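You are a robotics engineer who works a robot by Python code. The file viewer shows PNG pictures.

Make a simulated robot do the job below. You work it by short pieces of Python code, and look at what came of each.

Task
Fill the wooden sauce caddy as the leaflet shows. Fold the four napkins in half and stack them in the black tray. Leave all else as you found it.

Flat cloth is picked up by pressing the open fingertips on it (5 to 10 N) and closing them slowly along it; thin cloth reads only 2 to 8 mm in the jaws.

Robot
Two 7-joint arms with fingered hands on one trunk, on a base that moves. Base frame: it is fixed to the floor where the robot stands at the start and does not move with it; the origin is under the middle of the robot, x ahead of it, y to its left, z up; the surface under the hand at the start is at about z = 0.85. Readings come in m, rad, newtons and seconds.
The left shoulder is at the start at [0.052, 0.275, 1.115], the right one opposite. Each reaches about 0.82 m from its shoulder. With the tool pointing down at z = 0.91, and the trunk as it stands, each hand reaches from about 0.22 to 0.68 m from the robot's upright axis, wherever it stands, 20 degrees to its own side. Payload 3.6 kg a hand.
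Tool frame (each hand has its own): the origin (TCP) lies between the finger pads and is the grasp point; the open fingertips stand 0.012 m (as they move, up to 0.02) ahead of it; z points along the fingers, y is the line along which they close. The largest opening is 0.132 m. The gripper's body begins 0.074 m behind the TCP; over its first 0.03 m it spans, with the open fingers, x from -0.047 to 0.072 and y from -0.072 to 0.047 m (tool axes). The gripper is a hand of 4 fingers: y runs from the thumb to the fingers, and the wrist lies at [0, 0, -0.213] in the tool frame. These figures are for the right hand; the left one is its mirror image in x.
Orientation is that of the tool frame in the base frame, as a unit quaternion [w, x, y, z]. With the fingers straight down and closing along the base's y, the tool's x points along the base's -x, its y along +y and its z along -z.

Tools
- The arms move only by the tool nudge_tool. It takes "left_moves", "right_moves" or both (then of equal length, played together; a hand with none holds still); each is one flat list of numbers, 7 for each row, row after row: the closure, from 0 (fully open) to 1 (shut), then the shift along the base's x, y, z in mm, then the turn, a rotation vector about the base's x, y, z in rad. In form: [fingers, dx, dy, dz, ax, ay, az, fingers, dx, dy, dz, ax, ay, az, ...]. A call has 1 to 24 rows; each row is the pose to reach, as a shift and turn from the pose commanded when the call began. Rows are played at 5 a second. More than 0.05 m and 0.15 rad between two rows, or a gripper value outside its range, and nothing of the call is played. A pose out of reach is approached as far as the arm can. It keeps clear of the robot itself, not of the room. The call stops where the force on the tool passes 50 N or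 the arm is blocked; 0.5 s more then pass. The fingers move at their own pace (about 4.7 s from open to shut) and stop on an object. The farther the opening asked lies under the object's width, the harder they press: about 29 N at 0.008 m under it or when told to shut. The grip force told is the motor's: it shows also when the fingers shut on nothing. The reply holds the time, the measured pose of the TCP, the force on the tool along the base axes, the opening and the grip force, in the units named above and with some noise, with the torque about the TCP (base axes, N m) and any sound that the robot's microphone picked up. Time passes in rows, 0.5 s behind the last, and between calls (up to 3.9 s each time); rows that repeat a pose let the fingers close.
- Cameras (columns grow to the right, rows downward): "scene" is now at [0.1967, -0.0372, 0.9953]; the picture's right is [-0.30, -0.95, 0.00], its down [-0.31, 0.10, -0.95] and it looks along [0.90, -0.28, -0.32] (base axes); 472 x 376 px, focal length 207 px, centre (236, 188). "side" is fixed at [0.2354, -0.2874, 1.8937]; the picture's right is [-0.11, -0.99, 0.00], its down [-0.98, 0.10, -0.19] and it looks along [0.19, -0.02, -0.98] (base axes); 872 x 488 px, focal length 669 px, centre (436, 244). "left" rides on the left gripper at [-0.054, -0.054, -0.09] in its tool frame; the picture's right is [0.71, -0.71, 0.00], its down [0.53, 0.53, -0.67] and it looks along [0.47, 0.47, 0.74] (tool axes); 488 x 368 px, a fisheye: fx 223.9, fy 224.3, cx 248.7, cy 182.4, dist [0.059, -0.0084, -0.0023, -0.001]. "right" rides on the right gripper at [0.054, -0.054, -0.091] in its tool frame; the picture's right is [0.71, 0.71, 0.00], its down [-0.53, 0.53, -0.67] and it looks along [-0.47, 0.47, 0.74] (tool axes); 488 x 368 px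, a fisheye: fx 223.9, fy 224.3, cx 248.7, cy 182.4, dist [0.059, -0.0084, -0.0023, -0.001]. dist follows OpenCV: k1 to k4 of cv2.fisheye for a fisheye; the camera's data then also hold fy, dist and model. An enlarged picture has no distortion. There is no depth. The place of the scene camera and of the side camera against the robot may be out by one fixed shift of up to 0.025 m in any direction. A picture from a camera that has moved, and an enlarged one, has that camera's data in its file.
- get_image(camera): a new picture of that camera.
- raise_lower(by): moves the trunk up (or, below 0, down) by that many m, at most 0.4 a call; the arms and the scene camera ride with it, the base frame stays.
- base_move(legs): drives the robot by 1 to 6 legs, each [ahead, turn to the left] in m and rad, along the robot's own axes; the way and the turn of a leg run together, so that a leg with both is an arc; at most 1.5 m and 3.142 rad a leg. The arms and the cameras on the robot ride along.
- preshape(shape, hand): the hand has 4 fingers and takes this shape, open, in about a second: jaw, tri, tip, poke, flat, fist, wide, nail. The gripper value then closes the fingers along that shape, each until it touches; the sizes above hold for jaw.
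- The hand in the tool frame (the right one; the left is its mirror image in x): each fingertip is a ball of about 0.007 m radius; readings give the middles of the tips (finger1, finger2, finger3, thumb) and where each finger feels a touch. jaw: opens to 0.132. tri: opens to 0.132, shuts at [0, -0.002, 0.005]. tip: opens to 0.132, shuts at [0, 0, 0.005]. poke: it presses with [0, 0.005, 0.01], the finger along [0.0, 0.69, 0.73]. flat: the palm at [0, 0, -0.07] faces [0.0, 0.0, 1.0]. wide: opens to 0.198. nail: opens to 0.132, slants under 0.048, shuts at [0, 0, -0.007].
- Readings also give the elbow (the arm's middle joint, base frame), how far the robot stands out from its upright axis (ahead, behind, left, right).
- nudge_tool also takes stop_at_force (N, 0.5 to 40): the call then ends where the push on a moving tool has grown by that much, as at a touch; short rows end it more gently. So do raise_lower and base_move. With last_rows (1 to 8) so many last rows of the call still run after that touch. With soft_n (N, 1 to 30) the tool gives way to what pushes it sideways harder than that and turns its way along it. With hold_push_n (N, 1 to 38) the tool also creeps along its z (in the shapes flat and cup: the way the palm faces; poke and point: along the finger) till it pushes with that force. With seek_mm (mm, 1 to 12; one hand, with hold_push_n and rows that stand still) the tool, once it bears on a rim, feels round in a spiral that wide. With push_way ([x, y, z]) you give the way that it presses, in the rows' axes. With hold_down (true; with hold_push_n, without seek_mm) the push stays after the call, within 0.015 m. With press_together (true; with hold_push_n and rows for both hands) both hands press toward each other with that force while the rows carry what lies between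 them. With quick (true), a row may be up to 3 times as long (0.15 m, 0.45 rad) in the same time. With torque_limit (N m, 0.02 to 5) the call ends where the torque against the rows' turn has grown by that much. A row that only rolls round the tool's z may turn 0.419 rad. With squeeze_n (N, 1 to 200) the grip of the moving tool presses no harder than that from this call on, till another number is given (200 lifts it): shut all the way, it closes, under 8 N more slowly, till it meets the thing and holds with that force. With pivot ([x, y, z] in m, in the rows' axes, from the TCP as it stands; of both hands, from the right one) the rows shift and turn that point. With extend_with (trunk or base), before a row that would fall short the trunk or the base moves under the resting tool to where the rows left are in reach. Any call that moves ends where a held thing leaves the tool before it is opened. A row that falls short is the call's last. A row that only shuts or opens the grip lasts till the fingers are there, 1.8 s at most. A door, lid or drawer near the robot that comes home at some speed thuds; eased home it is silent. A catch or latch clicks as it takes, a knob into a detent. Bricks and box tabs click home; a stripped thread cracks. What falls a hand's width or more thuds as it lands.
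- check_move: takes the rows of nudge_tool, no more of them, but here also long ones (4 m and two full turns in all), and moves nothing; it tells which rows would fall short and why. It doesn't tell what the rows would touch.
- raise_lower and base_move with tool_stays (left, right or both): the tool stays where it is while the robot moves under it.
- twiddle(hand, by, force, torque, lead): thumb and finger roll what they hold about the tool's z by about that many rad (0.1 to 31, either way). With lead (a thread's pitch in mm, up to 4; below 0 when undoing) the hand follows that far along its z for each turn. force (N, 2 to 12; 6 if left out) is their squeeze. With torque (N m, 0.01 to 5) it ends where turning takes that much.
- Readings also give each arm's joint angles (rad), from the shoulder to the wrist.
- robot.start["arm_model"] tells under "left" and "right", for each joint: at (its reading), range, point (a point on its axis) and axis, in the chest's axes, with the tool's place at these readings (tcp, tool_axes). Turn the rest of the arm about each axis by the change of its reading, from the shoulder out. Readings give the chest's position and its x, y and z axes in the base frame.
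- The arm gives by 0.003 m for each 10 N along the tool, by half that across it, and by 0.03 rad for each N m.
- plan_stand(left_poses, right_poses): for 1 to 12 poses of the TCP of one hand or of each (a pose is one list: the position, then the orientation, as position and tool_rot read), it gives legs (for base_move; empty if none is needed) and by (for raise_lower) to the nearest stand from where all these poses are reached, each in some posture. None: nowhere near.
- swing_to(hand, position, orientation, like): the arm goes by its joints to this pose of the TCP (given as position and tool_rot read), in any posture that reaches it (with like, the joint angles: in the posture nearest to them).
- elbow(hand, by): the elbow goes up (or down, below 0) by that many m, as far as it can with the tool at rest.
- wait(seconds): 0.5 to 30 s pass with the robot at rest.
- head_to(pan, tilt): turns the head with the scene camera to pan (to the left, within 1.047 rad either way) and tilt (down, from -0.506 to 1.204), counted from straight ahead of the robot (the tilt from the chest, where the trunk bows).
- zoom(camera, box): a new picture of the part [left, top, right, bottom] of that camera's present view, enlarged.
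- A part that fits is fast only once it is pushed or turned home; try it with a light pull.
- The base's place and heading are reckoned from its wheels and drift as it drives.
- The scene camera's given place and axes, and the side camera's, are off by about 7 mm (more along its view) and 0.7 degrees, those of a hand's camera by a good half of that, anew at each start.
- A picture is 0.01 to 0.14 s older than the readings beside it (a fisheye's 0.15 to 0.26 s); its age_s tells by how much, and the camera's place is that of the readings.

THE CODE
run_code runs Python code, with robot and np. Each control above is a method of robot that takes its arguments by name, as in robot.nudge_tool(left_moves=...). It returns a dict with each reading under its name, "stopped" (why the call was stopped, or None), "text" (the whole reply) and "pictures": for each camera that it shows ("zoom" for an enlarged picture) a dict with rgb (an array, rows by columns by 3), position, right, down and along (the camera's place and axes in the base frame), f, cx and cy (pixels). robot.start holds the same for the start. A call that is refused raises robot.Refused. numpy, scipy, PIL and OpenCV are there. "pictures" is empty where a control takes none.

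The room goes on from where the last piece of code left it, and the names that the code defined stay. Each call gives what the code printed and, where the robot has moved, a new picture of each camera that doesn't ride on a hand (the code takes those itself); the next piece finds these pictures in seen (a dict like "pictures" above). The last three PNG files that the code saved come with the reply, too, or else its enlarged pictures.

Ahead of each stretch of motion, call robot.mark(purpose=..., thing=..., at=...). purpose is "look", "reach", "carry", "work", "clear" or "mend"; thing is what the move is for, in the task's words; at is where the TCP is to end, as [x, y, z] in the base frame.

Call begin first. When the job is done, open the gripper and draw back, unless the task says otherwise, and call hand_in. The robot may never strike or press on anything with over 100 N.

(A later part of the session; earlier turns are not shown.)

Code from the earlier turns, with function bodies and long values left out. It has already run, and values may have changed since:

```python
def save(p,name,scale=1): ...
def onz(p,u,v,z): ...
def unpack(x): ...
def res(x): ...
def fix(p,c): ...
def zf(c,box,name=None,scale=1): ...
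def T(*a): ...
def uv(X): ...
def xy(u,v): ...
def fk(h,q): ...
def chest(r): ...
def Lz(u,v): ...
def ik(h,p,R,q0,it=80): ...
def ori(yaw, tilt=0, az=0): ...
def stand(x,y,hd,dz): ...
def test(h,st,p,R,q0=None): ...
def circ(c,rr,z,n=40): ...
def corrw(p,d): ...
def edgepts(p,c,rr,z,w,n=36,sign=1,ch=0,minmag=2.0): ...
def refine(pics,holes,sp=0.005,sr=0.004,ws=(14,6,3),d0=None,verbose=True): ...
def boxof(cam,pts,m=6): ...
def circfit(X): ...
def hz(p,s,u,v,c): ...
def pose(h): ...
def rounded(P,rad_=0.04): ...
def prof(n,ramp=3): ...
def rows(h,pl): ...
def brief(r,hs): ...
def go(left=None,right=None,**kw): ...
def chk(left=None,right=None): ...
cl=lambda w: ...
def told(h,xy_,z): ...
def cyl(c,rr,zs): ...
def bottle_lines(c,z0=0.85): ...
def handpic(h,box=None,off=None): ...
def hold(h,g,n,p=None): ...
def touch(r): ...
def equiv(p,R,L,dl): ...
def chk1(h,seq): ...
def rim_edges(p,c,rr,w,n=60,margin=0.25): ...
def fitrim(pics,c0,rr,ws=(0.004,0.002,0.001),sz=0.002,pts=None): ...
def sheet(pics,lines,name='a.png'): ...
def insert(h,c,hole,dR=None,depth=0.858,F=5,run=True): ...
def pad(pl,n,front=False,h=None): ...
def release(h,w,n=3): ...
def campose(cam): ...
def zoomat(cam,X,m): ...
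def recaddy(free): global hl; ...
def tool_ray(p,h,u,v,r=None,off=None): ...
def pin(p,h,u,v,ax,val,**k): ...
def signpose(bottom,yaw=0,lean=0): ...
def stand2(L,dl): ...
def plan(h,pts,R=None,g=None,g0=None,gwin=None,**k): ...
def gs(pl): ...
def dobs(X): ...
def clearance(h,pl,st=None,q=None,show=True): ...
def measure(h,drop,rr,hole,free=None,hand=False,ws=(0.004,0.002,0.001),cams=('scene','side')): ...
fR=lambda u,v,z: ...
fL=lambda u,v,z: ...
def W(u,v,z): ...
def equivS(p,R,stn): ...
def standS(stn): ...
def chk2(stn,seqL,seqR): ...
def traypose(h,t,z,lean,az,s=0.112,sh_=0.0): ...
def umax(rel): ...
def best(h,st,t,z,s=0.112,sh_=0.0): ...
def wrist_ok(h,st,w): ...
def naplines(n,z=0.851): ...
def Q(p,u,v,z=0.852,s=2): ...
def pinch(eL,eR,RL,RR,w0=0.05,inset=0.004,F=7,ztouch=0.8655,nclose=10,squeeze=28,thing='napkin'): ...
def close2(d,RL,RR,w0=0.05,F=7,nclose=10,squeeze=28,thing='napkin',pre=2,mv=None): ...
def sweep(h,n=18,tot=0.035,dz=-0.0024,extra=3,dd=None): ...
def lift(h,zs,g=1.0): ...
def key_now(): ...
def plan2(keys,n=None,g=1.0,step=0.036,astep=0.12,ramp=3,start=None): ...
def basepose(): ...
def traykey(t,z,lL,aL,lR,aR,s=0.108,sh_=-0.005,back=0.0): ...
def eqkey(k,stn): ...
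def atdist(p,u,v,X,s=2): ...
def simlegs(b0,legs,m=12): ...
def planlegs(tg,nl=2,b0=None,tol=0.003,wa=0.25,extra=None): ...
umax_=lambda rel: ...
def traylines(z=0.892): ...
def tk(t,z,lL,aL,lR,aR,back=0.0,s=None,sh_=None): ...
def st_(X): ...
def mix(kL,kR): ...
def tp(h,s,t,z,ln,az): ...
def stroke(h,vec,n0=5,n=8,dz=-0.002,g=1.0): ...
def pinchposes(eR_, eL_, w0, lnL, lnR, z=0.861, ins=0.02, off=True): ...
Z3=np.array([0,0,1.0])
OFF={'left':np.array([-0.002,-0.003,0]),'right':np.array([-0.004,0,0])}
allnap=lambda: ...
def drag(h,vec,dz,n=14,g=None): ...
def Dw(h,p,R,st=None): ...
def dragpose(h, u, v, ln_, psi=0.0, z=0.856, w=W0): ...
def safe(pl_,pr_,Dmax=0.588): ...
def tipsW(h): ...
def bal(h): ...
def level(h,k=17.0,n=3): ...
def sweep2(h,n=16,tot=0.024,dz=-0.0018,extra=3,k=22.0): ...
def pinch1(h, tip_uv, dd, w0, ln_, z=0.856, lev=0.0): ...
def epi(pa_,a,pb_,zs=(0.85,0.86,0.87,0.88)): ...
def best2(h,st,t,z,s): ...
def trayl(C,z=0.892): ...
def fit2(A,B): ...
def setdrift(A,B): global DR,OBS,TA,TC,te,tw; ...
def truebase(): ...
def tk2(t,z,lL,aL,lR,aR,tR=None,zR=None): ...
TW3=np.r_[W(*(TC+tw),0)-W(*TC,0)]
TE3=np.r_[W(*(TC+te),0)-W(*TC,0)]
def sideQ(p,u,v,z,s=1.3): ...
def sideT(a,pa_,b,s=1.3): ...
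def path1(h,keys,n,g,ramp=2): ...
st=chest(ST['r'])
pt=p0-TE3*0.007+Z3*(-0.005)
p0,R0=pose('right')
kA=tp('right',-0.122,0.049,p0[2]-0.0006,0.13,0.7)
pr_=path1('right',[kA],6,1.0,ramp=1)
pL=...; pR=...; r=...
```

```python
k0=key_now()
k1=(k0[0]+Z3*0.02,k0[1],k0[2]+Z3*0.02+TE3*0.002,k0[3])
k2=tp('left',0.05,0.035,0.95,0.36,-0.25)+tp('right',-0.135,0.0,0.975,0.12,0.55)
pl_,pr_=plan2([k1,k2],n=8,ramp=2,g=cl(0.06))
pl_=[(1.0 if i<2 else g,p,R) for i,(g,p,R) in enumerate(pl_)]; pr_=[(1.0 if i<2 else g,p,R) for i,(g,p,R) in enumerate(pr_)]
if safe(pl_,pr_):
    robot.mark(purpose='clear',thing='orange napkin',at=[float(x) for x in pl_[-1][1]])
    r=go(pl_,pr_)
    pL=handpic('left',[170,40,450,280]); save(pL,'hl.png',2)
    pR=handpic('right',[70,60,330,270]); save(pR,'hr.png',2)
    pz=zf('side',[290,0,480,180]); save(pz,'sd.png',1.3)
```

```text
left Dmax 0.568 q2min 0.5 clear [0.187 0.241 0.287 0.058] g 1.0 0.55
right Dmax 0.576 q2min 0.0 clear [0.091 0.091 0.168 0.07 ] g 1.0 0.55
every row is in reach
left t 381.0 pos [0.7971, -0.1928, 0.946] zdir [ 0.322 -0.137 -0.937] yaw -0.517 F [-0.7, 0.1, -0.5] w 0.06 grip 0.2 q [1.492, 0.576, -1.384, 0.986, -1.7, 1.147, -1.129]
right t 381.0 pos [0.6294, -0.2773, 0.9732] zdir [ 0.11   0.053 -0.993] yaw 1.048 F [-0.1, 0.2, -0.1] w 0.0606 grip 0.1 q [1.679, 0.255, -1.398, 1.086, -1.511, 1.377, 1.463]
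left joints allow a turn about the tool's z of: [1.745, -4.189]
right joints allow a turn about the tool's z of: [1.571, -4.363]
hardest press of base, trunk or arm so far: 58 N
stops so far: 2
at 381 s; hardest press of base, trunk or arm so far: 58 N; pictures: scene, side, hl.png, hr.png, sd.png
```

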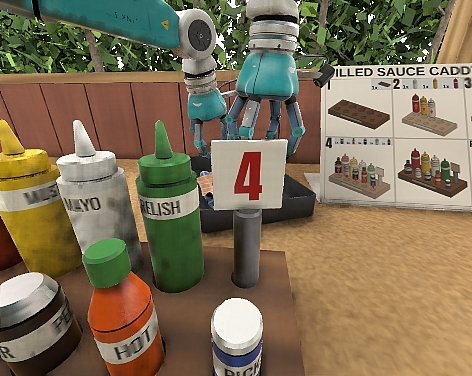

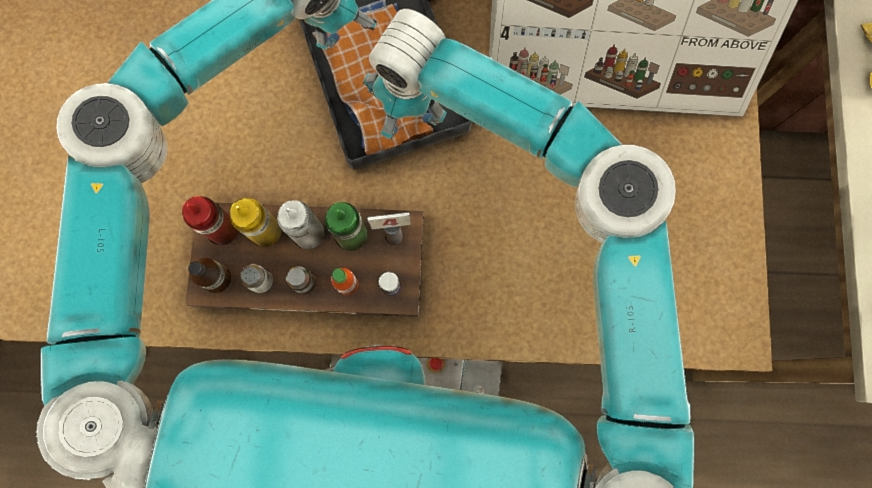

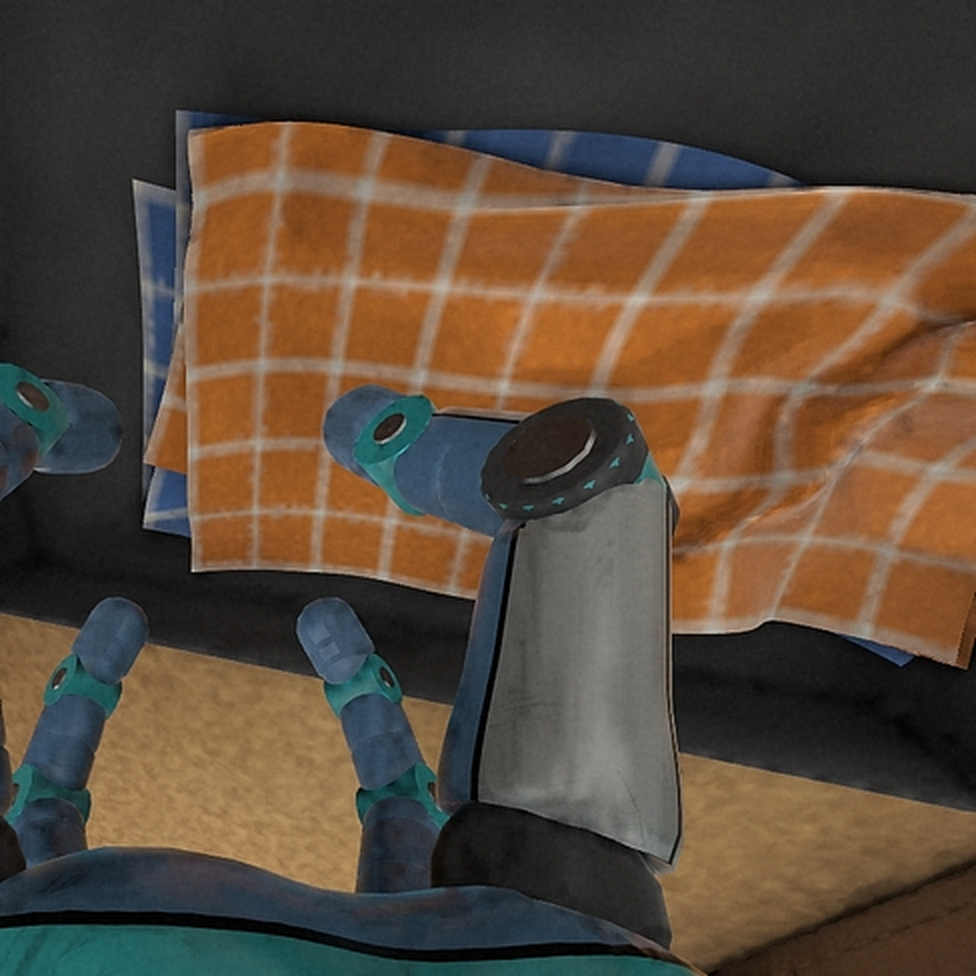

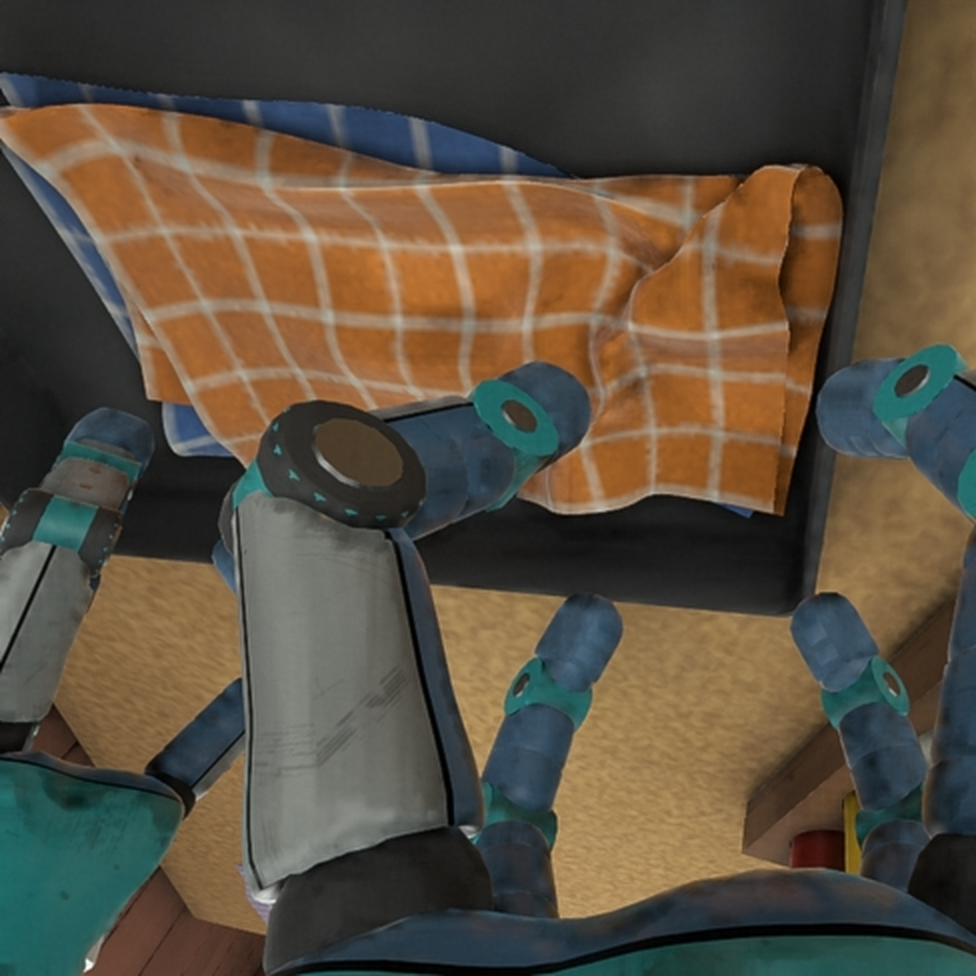

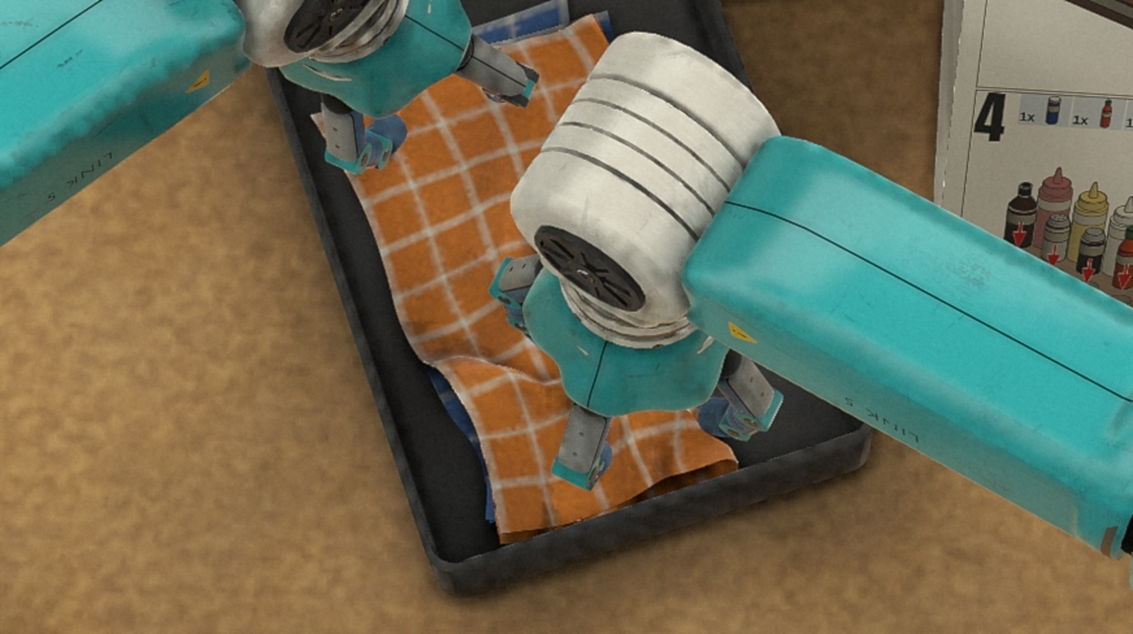

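```python
for nm,a,b in(('far bottom',(145,462),(147,398)),('blue far corner',(144,527),(176,453)),('near bottom',(964,668),(783,516)),('grid a',(262,370),(207,303)),('grid b',(270,283),(162,232)),('grid c',(281,183),(120,147)),('grid d',(465,197),(264,188)),('grid e',(440,290),(270,233)),('grid f',(660,212),(445,187))):
    X,e=T((pL,2,*a),(pR,2,*b)); print(nm,st_(X),round(X[2],4),e)
for nm,a,z in(('far top',(192,571),0.857),('far fold',(190,130),0.866),('fold2',(290,122),0.866),('fold3',(480,160),0.866),('fold4',(600,185),0.866),('fold5',(840,187),0.866),('hem',(470,595),0.857),('hem2',(720,632),0.86)): print(nm,st_(onz(pL,a[0]/2,a[1]/2,z)))
for nm,a in(('near fold',(810,167)),('near fold b',(700,177))): print(nm,st_(onz(pR,a[0]/2,a[1]/2,0.866)))
print('far top side',st_(W(*sideQ(pz,312,115,0.858),0)))
for s,t in((0.05,-0.015),(0.065,-0.04),(0.04,-0.01),(0.055,-0.035),(0.07,-0.045)): print(s,t,best2('left',st,t,0.87,s))
print(best2('right',st,-0.015,0.87,-0.115),best2('right',st,0.01,0.87,-0.115))
```

```text
far bottom [0.1035 0.0442] 0.8592 [1.4 1.4]
blue far corner [0.1044 0.0692] 0.8612 [0.7 0.7]
near bottom [-0.1492  0.0726] 0.8685 [0.2 0.2]
grid a [0.0629 0.0093] 0.8509 [0.5 0.5]
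grid b [ 0.061  -0.0161] 0.8555 [0.9 0.9]
grid c [ 0.0594 -0.0404] 0.8562 [1.4 1.4]
grid d [ 0.0096 -0.0345] 0.8671 [2.7 2.7]
grid e [ 0.0126 -0.0181] 0.8664 [1.7 1.7]
grid f [-0.039 -0.033] 0.8535 [2.6 2.6]
far top [0.0858 0.0871]
far fold [ 0.0841 -0.052 ]
fold2 [ 0.0569 -0.053 ]
fold3 [ 0.0089 -0.0445]
fold4 [-0.0193 -0.0394]
fold5 [-0.0667 -0.0387]
hem [-0.0201  0.0788]
hem2 [-0.0954  0.0769]
near fold [-0.1474 -0.041 ]
near fold b [-0.1186 -0.038 ]
far top side [0.0809 0.0909]
0.05 -0.015 (0.48, -0.3)
0.065 -0.04 (0.64, -0.35)
0.04 -0.01 (0.4, -0.3)
0.055 -0.035 (0.56, -0.35)
0.07 -0.045 (0.68, -0.35)
(0.08, 0.45) (0.08, 0.5)
at 381 s; hardest press of base, trunk or arm so far: 58 N; pictures: none, as the robot has not moved
```

```python
BALLS=np.array([[0.007,0,0.005],[0,0.007,0.005],[-0.007,0,0.005],[0,-0.007,0.005]])
def tipl(h,s,t,zb,ln,az):
    p,R=tp(h,s,t,0,ln,az); return np.r_[p[:2],zb-R.apply(BALLS)[:,2].min()],R
for s,t in((0.048,-0.018),(0.06,-0.022),(0.072,-0.036),(0.084,-0.05)): print(s,t,best2('left',st,t,0.868,s))
k1=tp('left',0.048,-0.005,0.915,0.47,-0.3)+tp('right',-0.12,-0.008,0.92,0.1,0.5)
k2=tp('left',0.049,-0.018,0.882,0.53,-0.3)+tp('right',-0.117,-0.008,0.88,0.12,0.5)
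pl_,pr_=plan2([k1,k2],n=11,ramp=2,g=1.0)
if safe(pl_,pr_):
    robot.mark(purpose='mend',thing='orange napkin',at=[float(x) for x in pl_[-1][1]])
    r=go(pl_,pr_,squeeze_n=8)
    pL=handpic('left',[150,60,450,300]); save(pL,'hl.png',2)
    pR=handpic('right',[90,60,400,300]); save(pR,'hr.png',2)
```

```text
0.048 -0.018 (0.48, -0.35)
0.06 -0.022 (0.52, -0.3)
0.072 -0.036 (0.68, -0.3)
0.084 -0.05 (0.8, -0.3)
left Dmax 0.57 q2min 0.42 clear [0.179 0.242 0.29  0.054] g 1.0 1.0
right Dmax 0.572 q2min 0.11 clear [0.123 0.109 0.19  0.1  ] g 1.0 1.0
every row is in reach
left t 383.7 pos [0.8093, -0.2445, 0.8815] zdir [ 0.457 -0.21  -0.864] yaw -0.509 F [-0.5, 0.0, 0.1] w 0.0 grip 3.3 q [1.407, 0.422, -1.442, 0.88, -1.88, 0.885, -1.004]
right t 383.7 pos [0.6481, -0.2802, 0.879] zdir [ 0.107  0.034 -0.994] yaw 1.042 F [-0.1, 0.1, 0.0] w 0.0 grip 3.4 q [1.548, 0.108, -1.478, 0.845, -1.574, 1.26, 1.351]
left joints allow a turn about the tool's z of: [1.92, -4.189]
right joints allow a turn about the tool's z of: [1.571, -4.363]
hardest press of base, trunk or arm so far: 58 N
stops so far: 2
at 384 s; hardest press of base, trunk or arm so far: 58 N; pictures: scene, side, hl.png, hr.png
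```

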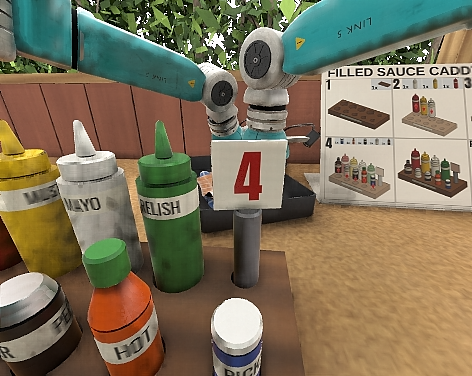

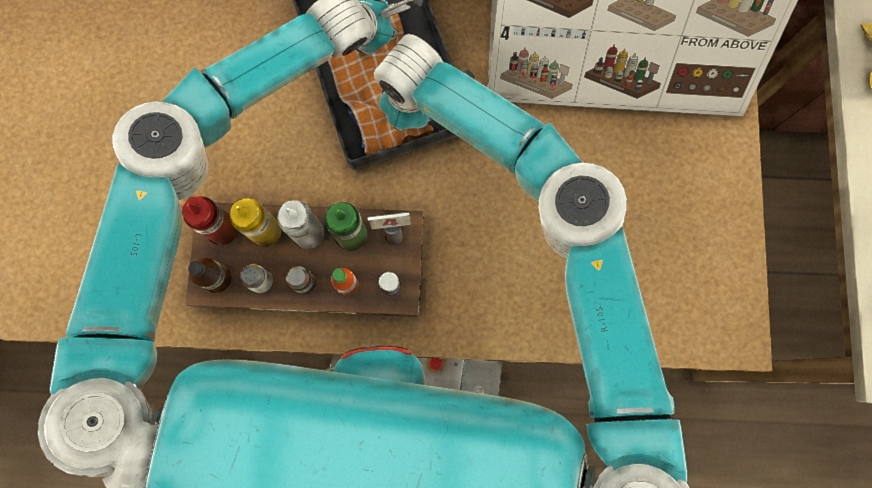

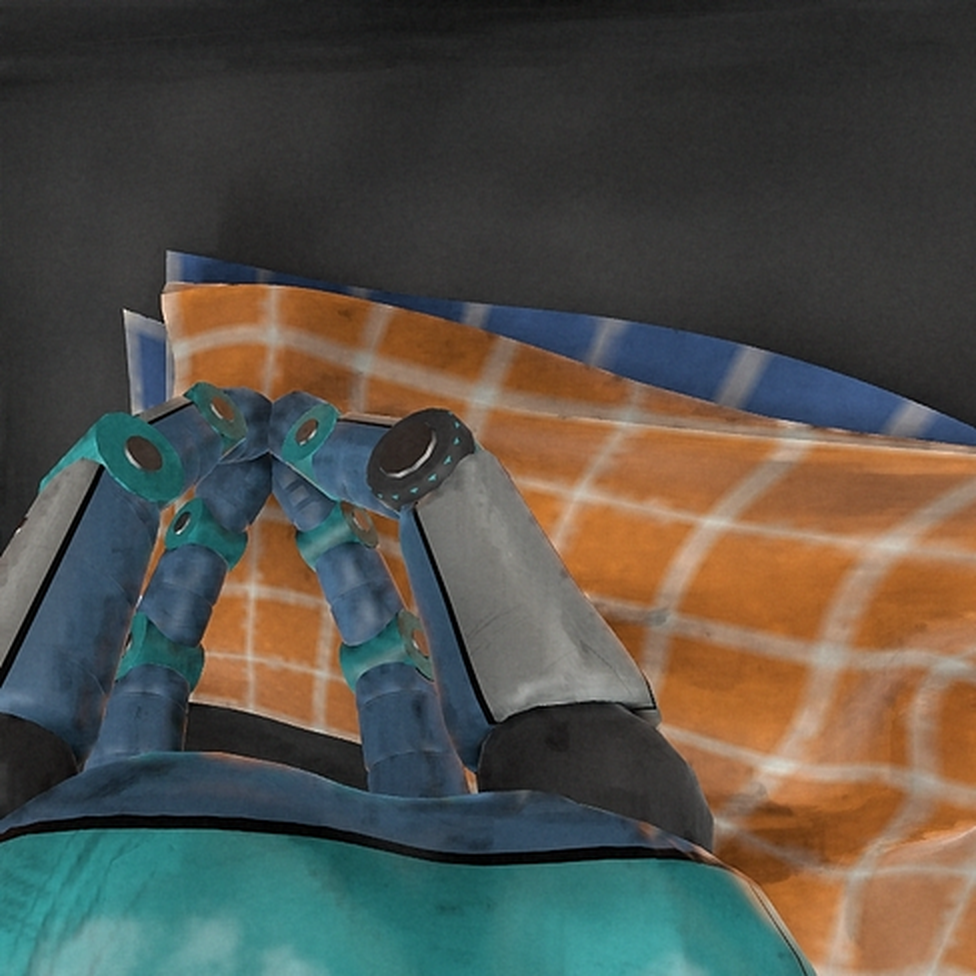

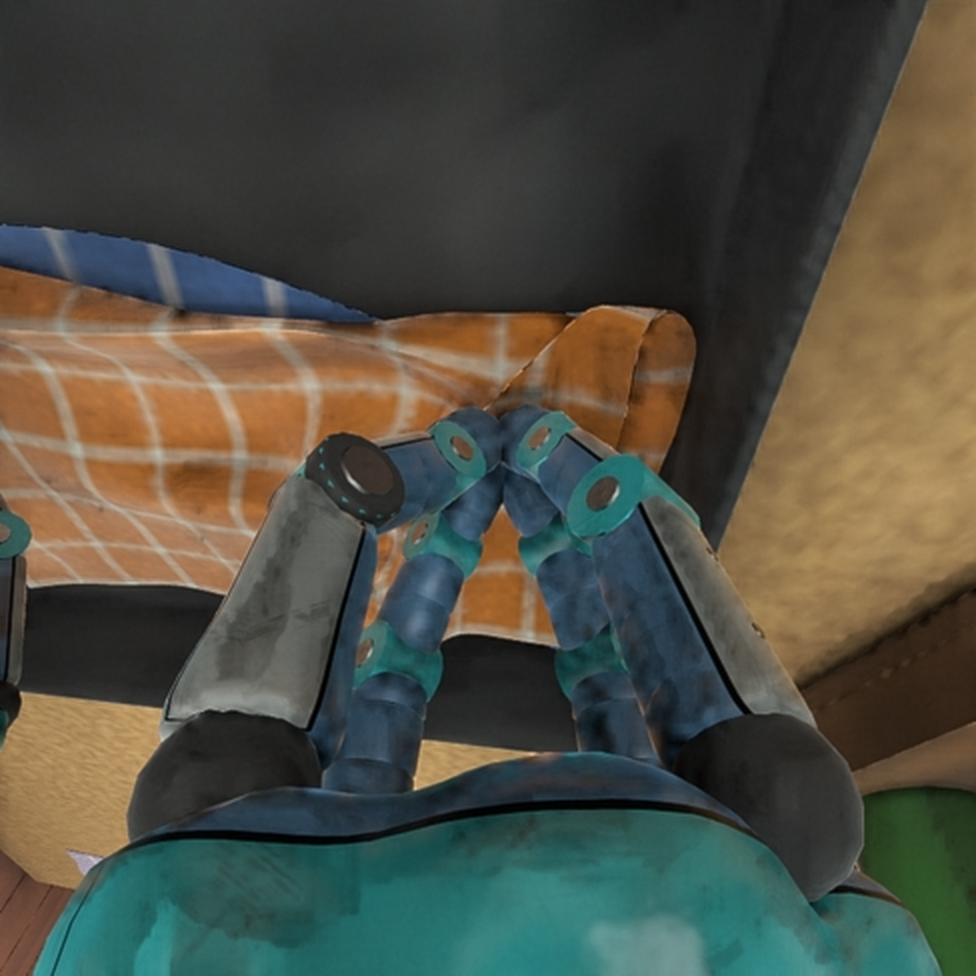

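```python
p0,R0=pose('right'); pt=p0-TE3*0.003+Z3*(-0.005)
robot.mark(purpose='mend',thing='orange napkin',at=[float(x) for x in pt-Z3*0.006])
r=go(None,[(1.0,(p0+pt)/2,R0)]+[(1.0,pt,R0)]*5,hold_push_n=8,hold_down=True,push_way=[0,0,-1])
p0,R0=pose('left')
r=go([(1.0,p0-Z3*0.004*(i+1),R0) for i in range(5)],None,stop_at_force=3); print(r['right_force'])
p0,R0=pose('left'); zb=p0[2]+R0.apply(BALLS)[:,2].min(); print(zb,st_(p0+OFF['left']))
pl_=path1('left',[tipl('left',0.06,-0.021,zb-0.0005,0.57,-0.3),tipl('left',0.069,-0.031,zb-0.0007,0.66,-0.3)],7,1.0,ramp=1)
if safe(pl_,None):
    robot.mark(purpose='mend',thing='orange napkin',at=[float(x) for x in pl_[-1][1]])
    r=go(pl_,None); print(r['right_force'])
    pL=handpic('left',[150,60,450,300]); save(pL,'hl.png',2)
    pR=handpic('right',[30,90,330,300]); save(pR,'hr.png',2)
    pz=zf('side',[290,0,480,180]); save(pz,'sd.png',1.3)
```

```text
right t 385.4 pos [0.646, -0.2804, 0.8697] zdir [ 0.109  0.035 -0.993] yaw 1.041 F [-0.7, -0.2, 7.1] w 0.0 grip 8.2 q [1.534, 0.105, -1.485, 0.845, -1.581, 1.244, 1.353]
right joints allow a turn about the tool's z of: [1.571, -4.363]
hardest press of base, trunk or arm so far: 58 N
stops so far: 2
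left t 387.0 pos [0.8093, -0.2442, 0.868] zdir [ 0.457 -0.21  -0.864] yaw -0.509 F [-0.8, -0.1, 1.2] w 0.0 grip 7.9 q [1.388, 0.4, -1.447, 0.843, -1.883, 0.862, -1.016]
STOPPED stopped in row 5 (left hand): the force on the tool changed by as much as was asked; the commanded pose now lies on the row's line, as far along as the tool got
left joints allow a turn about the tool's z of: [1.92, -4.189]
hardest press of base, trunk or arm so far: 58 N
stops so far: 2
stopped in row 5 (left hand): the force on the tool changed by as much as was asked; the commanded pose now lies on the row's line, as far along as the tool got
[-0.5, -0.1, 6.9]
0.8601708758339789 [ 0.0487 -0.0179]
left Dmax 0.58 q2min 0.37 clear [0.175 0.256 0.295 0.036] g 1.0 1.0
every row is in reach
left t 388.9 pos [0.8314, -0.2516, 0.8684] zdir [ 0.556 -0.263 -0.788] yaw -0.503 F [-1.9, 0.4, 3.1] w 0.0 grip 8.1 q [1.368, 0.382, -1.464, 0.803, -1.983, 0.719, -0.955]
left joints allow a turn about the tool's z of: [2.094, -4.363]
hardest press of base, trunk or arm so far: 58 N
stops so far: 2
[-0.1, 0.2, 8.4]
at 389 s; hardest press of base, trunk or arm so far: 58 N; pictures: scene, side, hl.png, hr.png, sd.png
```

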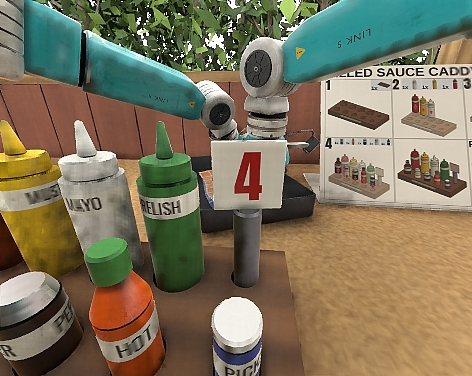

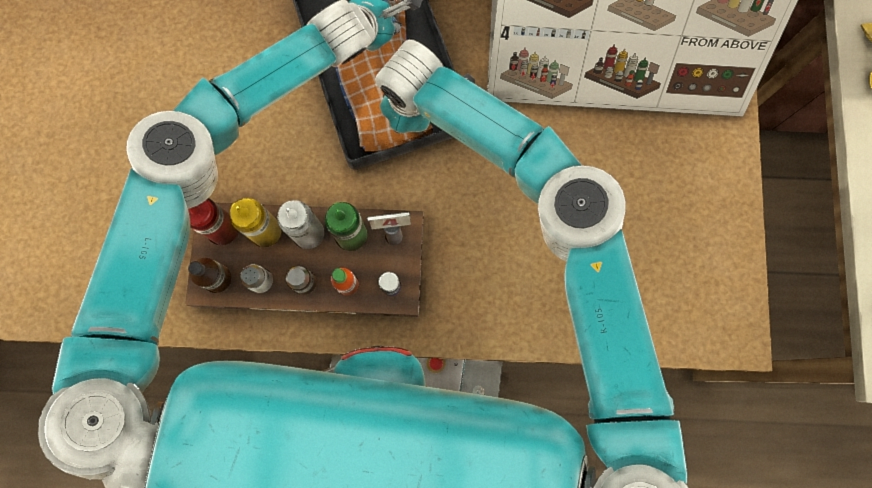

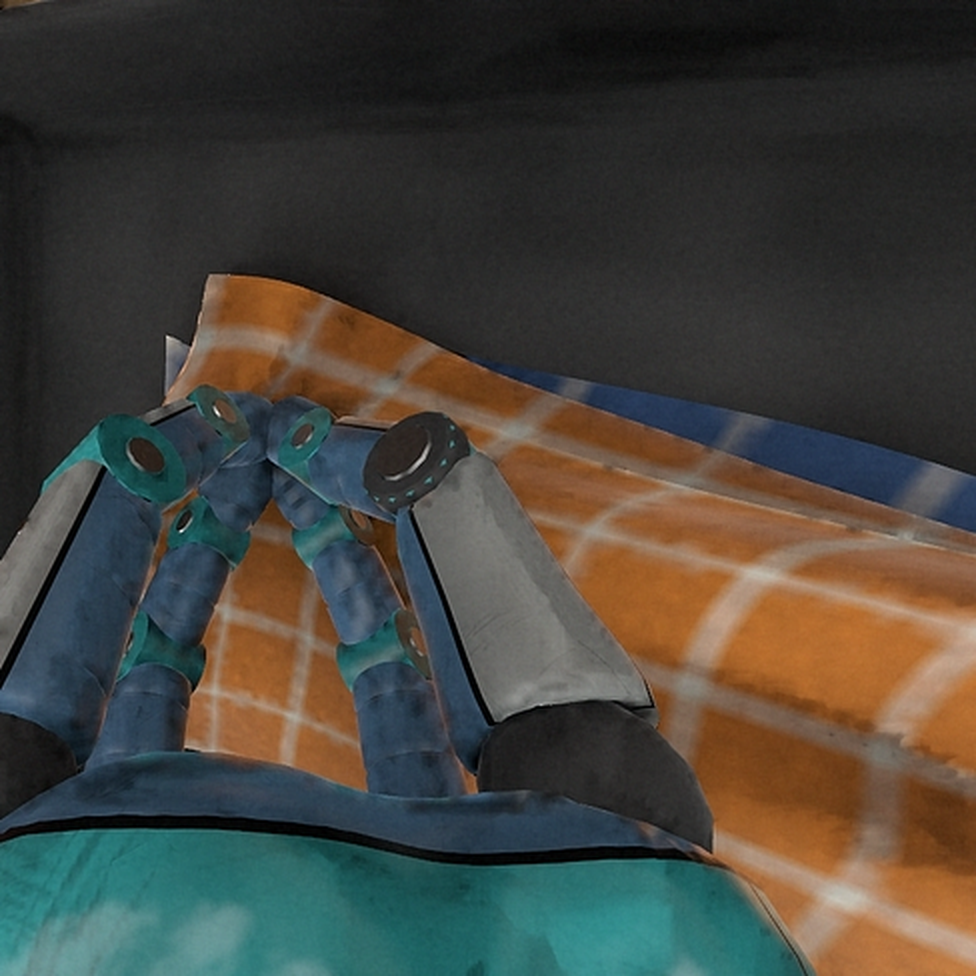

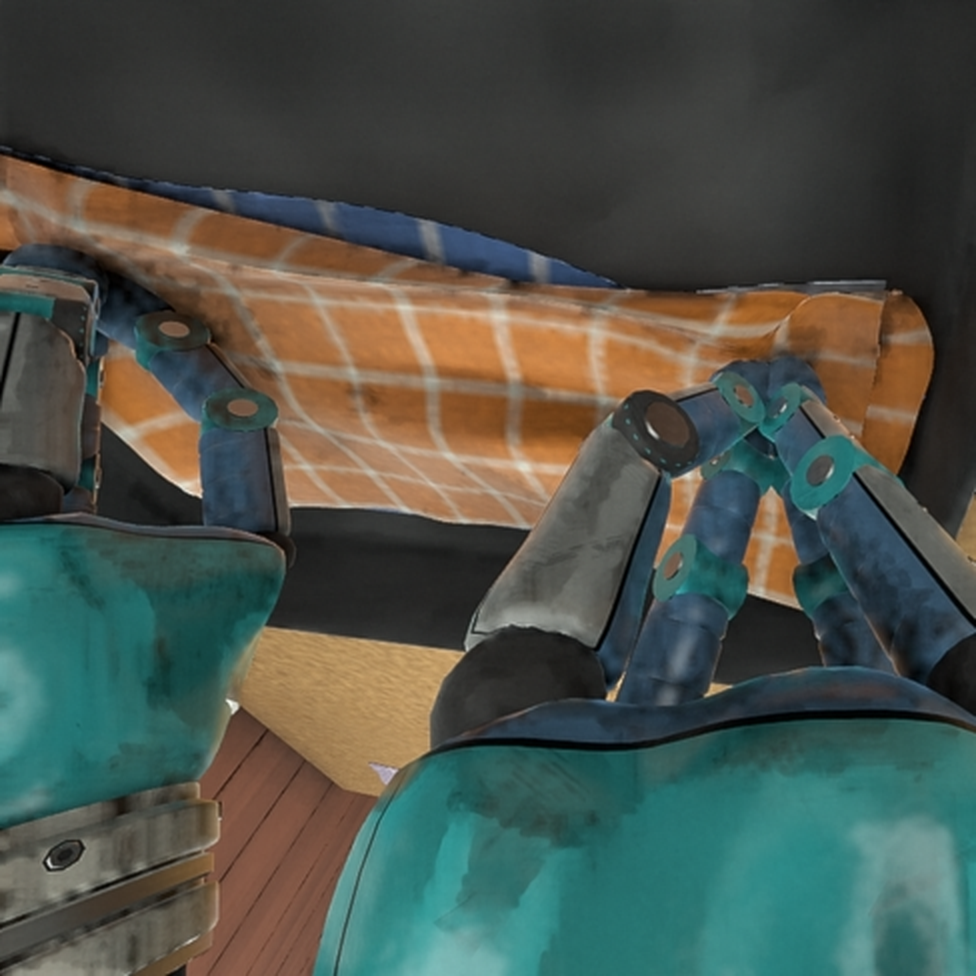

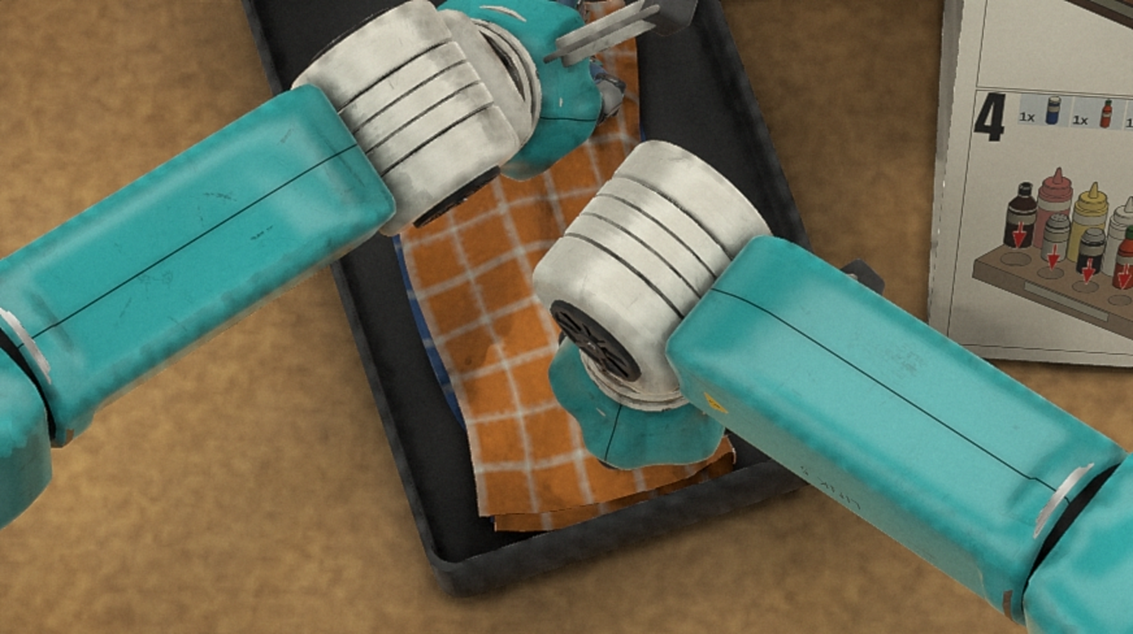

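```python
pL=handpic('left',[190,130,310,250]); save(pL,'hl.png',2)
p0,R0=pose('left'); zb=p0[2]+R0.apply(BALLS)[:,2].min(); print(zb,st_(p0+OFF['left']))
pl_=path1('left',[tipl('left',0.077,-0.047,zb-0.0006,0.74,-0.31)],6,1.0,ramp=1)
safe(pl_,None)
ps=zf('scene',[170,130,270,230]); save(ps,'sc.png',2)
```

```text
0.8601644267968642 [ 0.0681 -0.0307]
left Dmax 0.586 q2min 0.32 clear [0.174 0.272 0.302 0.03 ] g 1.0 1.0
every row is in reach
at 389 s; hardest press of base, trunk or arm so far: 58 N; pictures: scene, side, hl.png, sc.png
```

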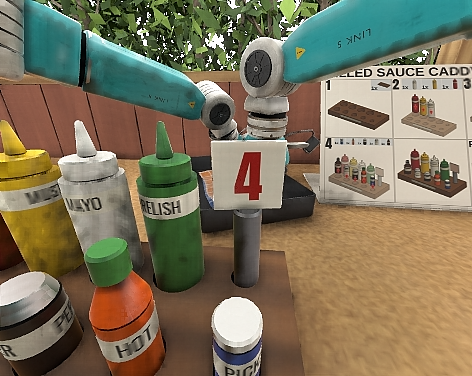

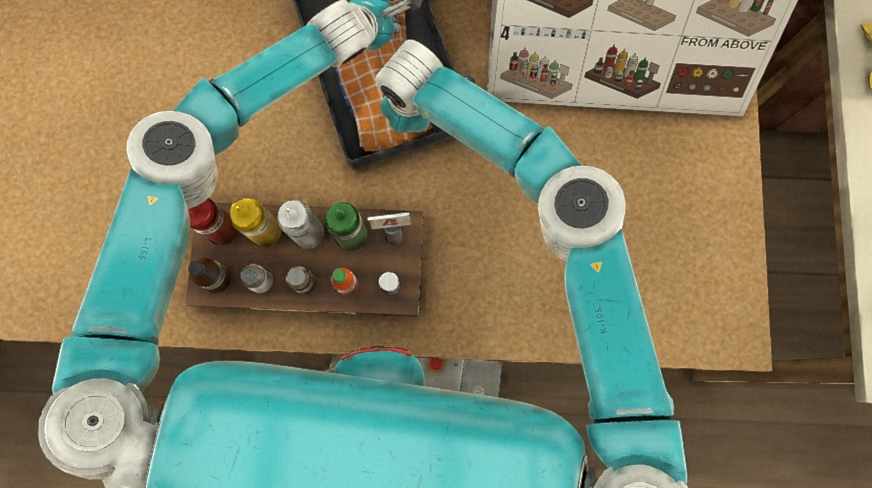

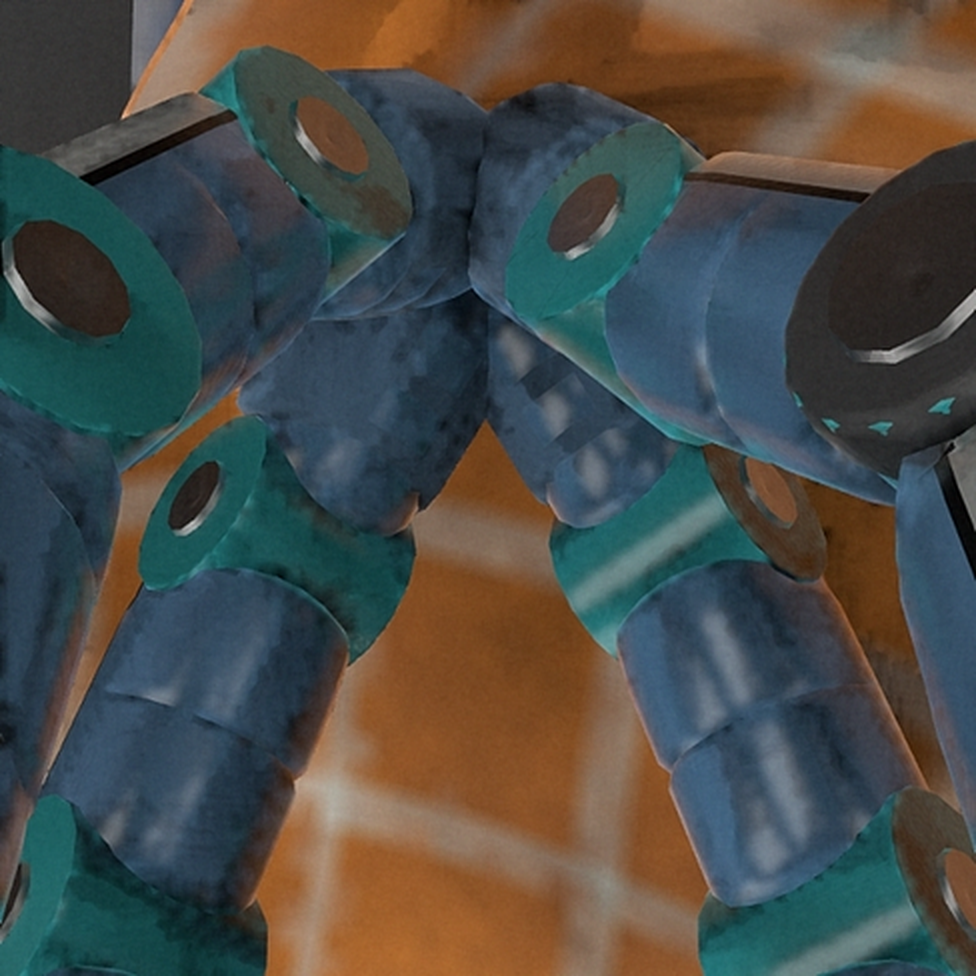

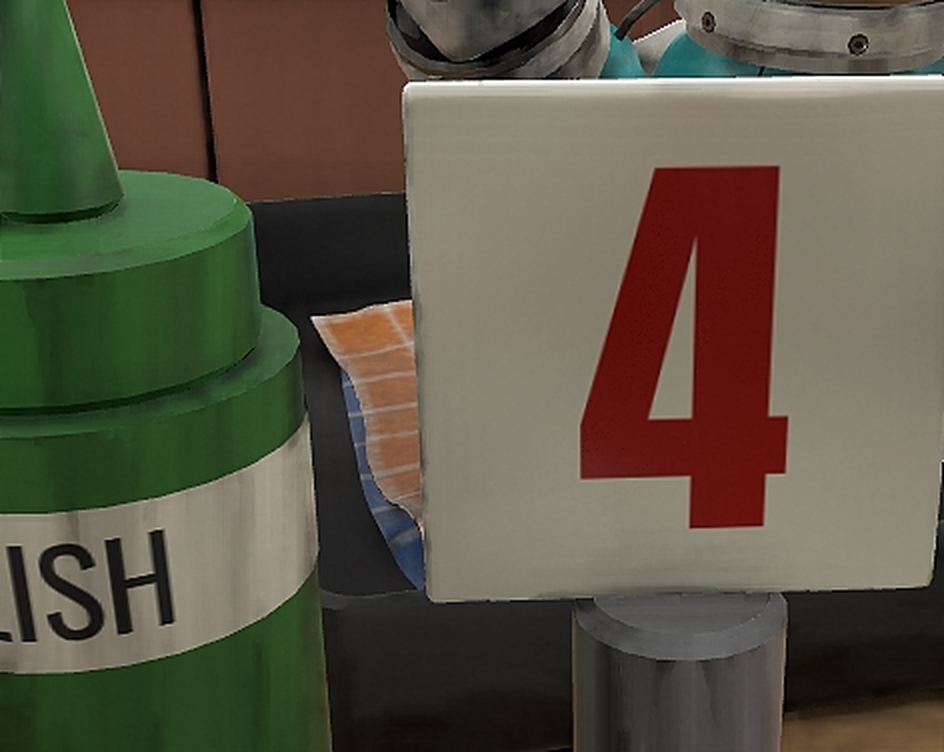

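```python
robot.mark(purpose='mend',thing='orange napkin',at=[float(x) for x in pl_[-1][1]])
r=go(pl_,None); print(r['right_force'])
pL=handpic('left',[150,60,450,300]); save(pL,'hl0.png',2)
k0=key_now()
k1=(k0[0]+Z3*0.02-TE3*0.004+TW3*0.003,k0[1],k0[2]+Z3*0.02,k0[3])
k2=tp('left',0.05,0.02,0.96,0.4,-0.25)+tp('right',-0.135,-0.02,0.975,0.1,0.5)
pl_,pr_=plan2([k1,k2],n=9,ramp=2,g=cl(0.06))
pl_=[(1.0 if i<2 else g,p,R) for i,(g,p,R) in enumerate(pl_)]; pr_=[(1.0 if i<2 else g,p,R) for i,(g,p,R) in enumerate(pr_)]
if safe(pl_,pr_):
    robot.mark(purpose='clear',thing='orange napkin',at=[float(x) for x in pl_[-1][1]])
    r=go(pl_,pr_)
    pL=handpic('left',[170,40,450,280]); save(pL,'hl.png',2)
    pR=handpic('right',[70,60,330,270]); save(pR,'hr.png',2)
    pz=zf('side',[290,0,480,180]); save(pz,'sd.png',1.3)
```

```text
left t 390.5 pos [0.8444, -0.2659, 0.8686] zdir [ 0.604 -0.296 -0.74 ] yaw -0.507 F [-3.1, 0.4, 3.7] w 0.0 grip 8.2 q [1.361, 0.325, -1.466, 0.709, -2.021, 0.63, -0.949]
left joints allow a turn about the tool's z of: [2.094, -4.363]
hardest press of base, trunk or arm so far: 58 N
stops so far: 2
[1.5, 0.1, 6.7]
left Dmax 0.583 q2min 0.34 clear [0.173 0.245 0.295 0.035] g 1.0 0.55
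right Dmax 0.571 q2min 0.11 clear [0.125 0.121 0.196 0.098] g 1.0 0.55
every row is in reach
left t 394.1 pos [0.802, -0.206, 0.9588] zdir [ 0.366 -0.149 -0.919] yaw -0.512 F [-0.4, 0.2, 0.4] w 0.06 grip 0.1 q [1.522, 0.562, -1.403, 0.988, -1.714, 1.117, -1.094]
right t 394.1 pos [0.6334, -0.2975, 0.9714] zdir [ 0.094  0.036 -0.995] yaw 1.047 F [-0.3, 0.1, -0.2] w 0.0597 grip 0.2 q [1.67, 0.281, -1.407, 1.07, -1.496, 1.395, 1.419]
left joints allow a turn about the tool's z of: [1.92, -4.189]
right joints allow a turn about the tool's z of: [1.571, -4.363]
hardest press of base, trunk or arm so far: 58 N
stops so far: 2
at 394 s; hardest press of base, trunk or arm so far: 58 N; pictures: scene, side, hl.png, hr.png, sd.png
```

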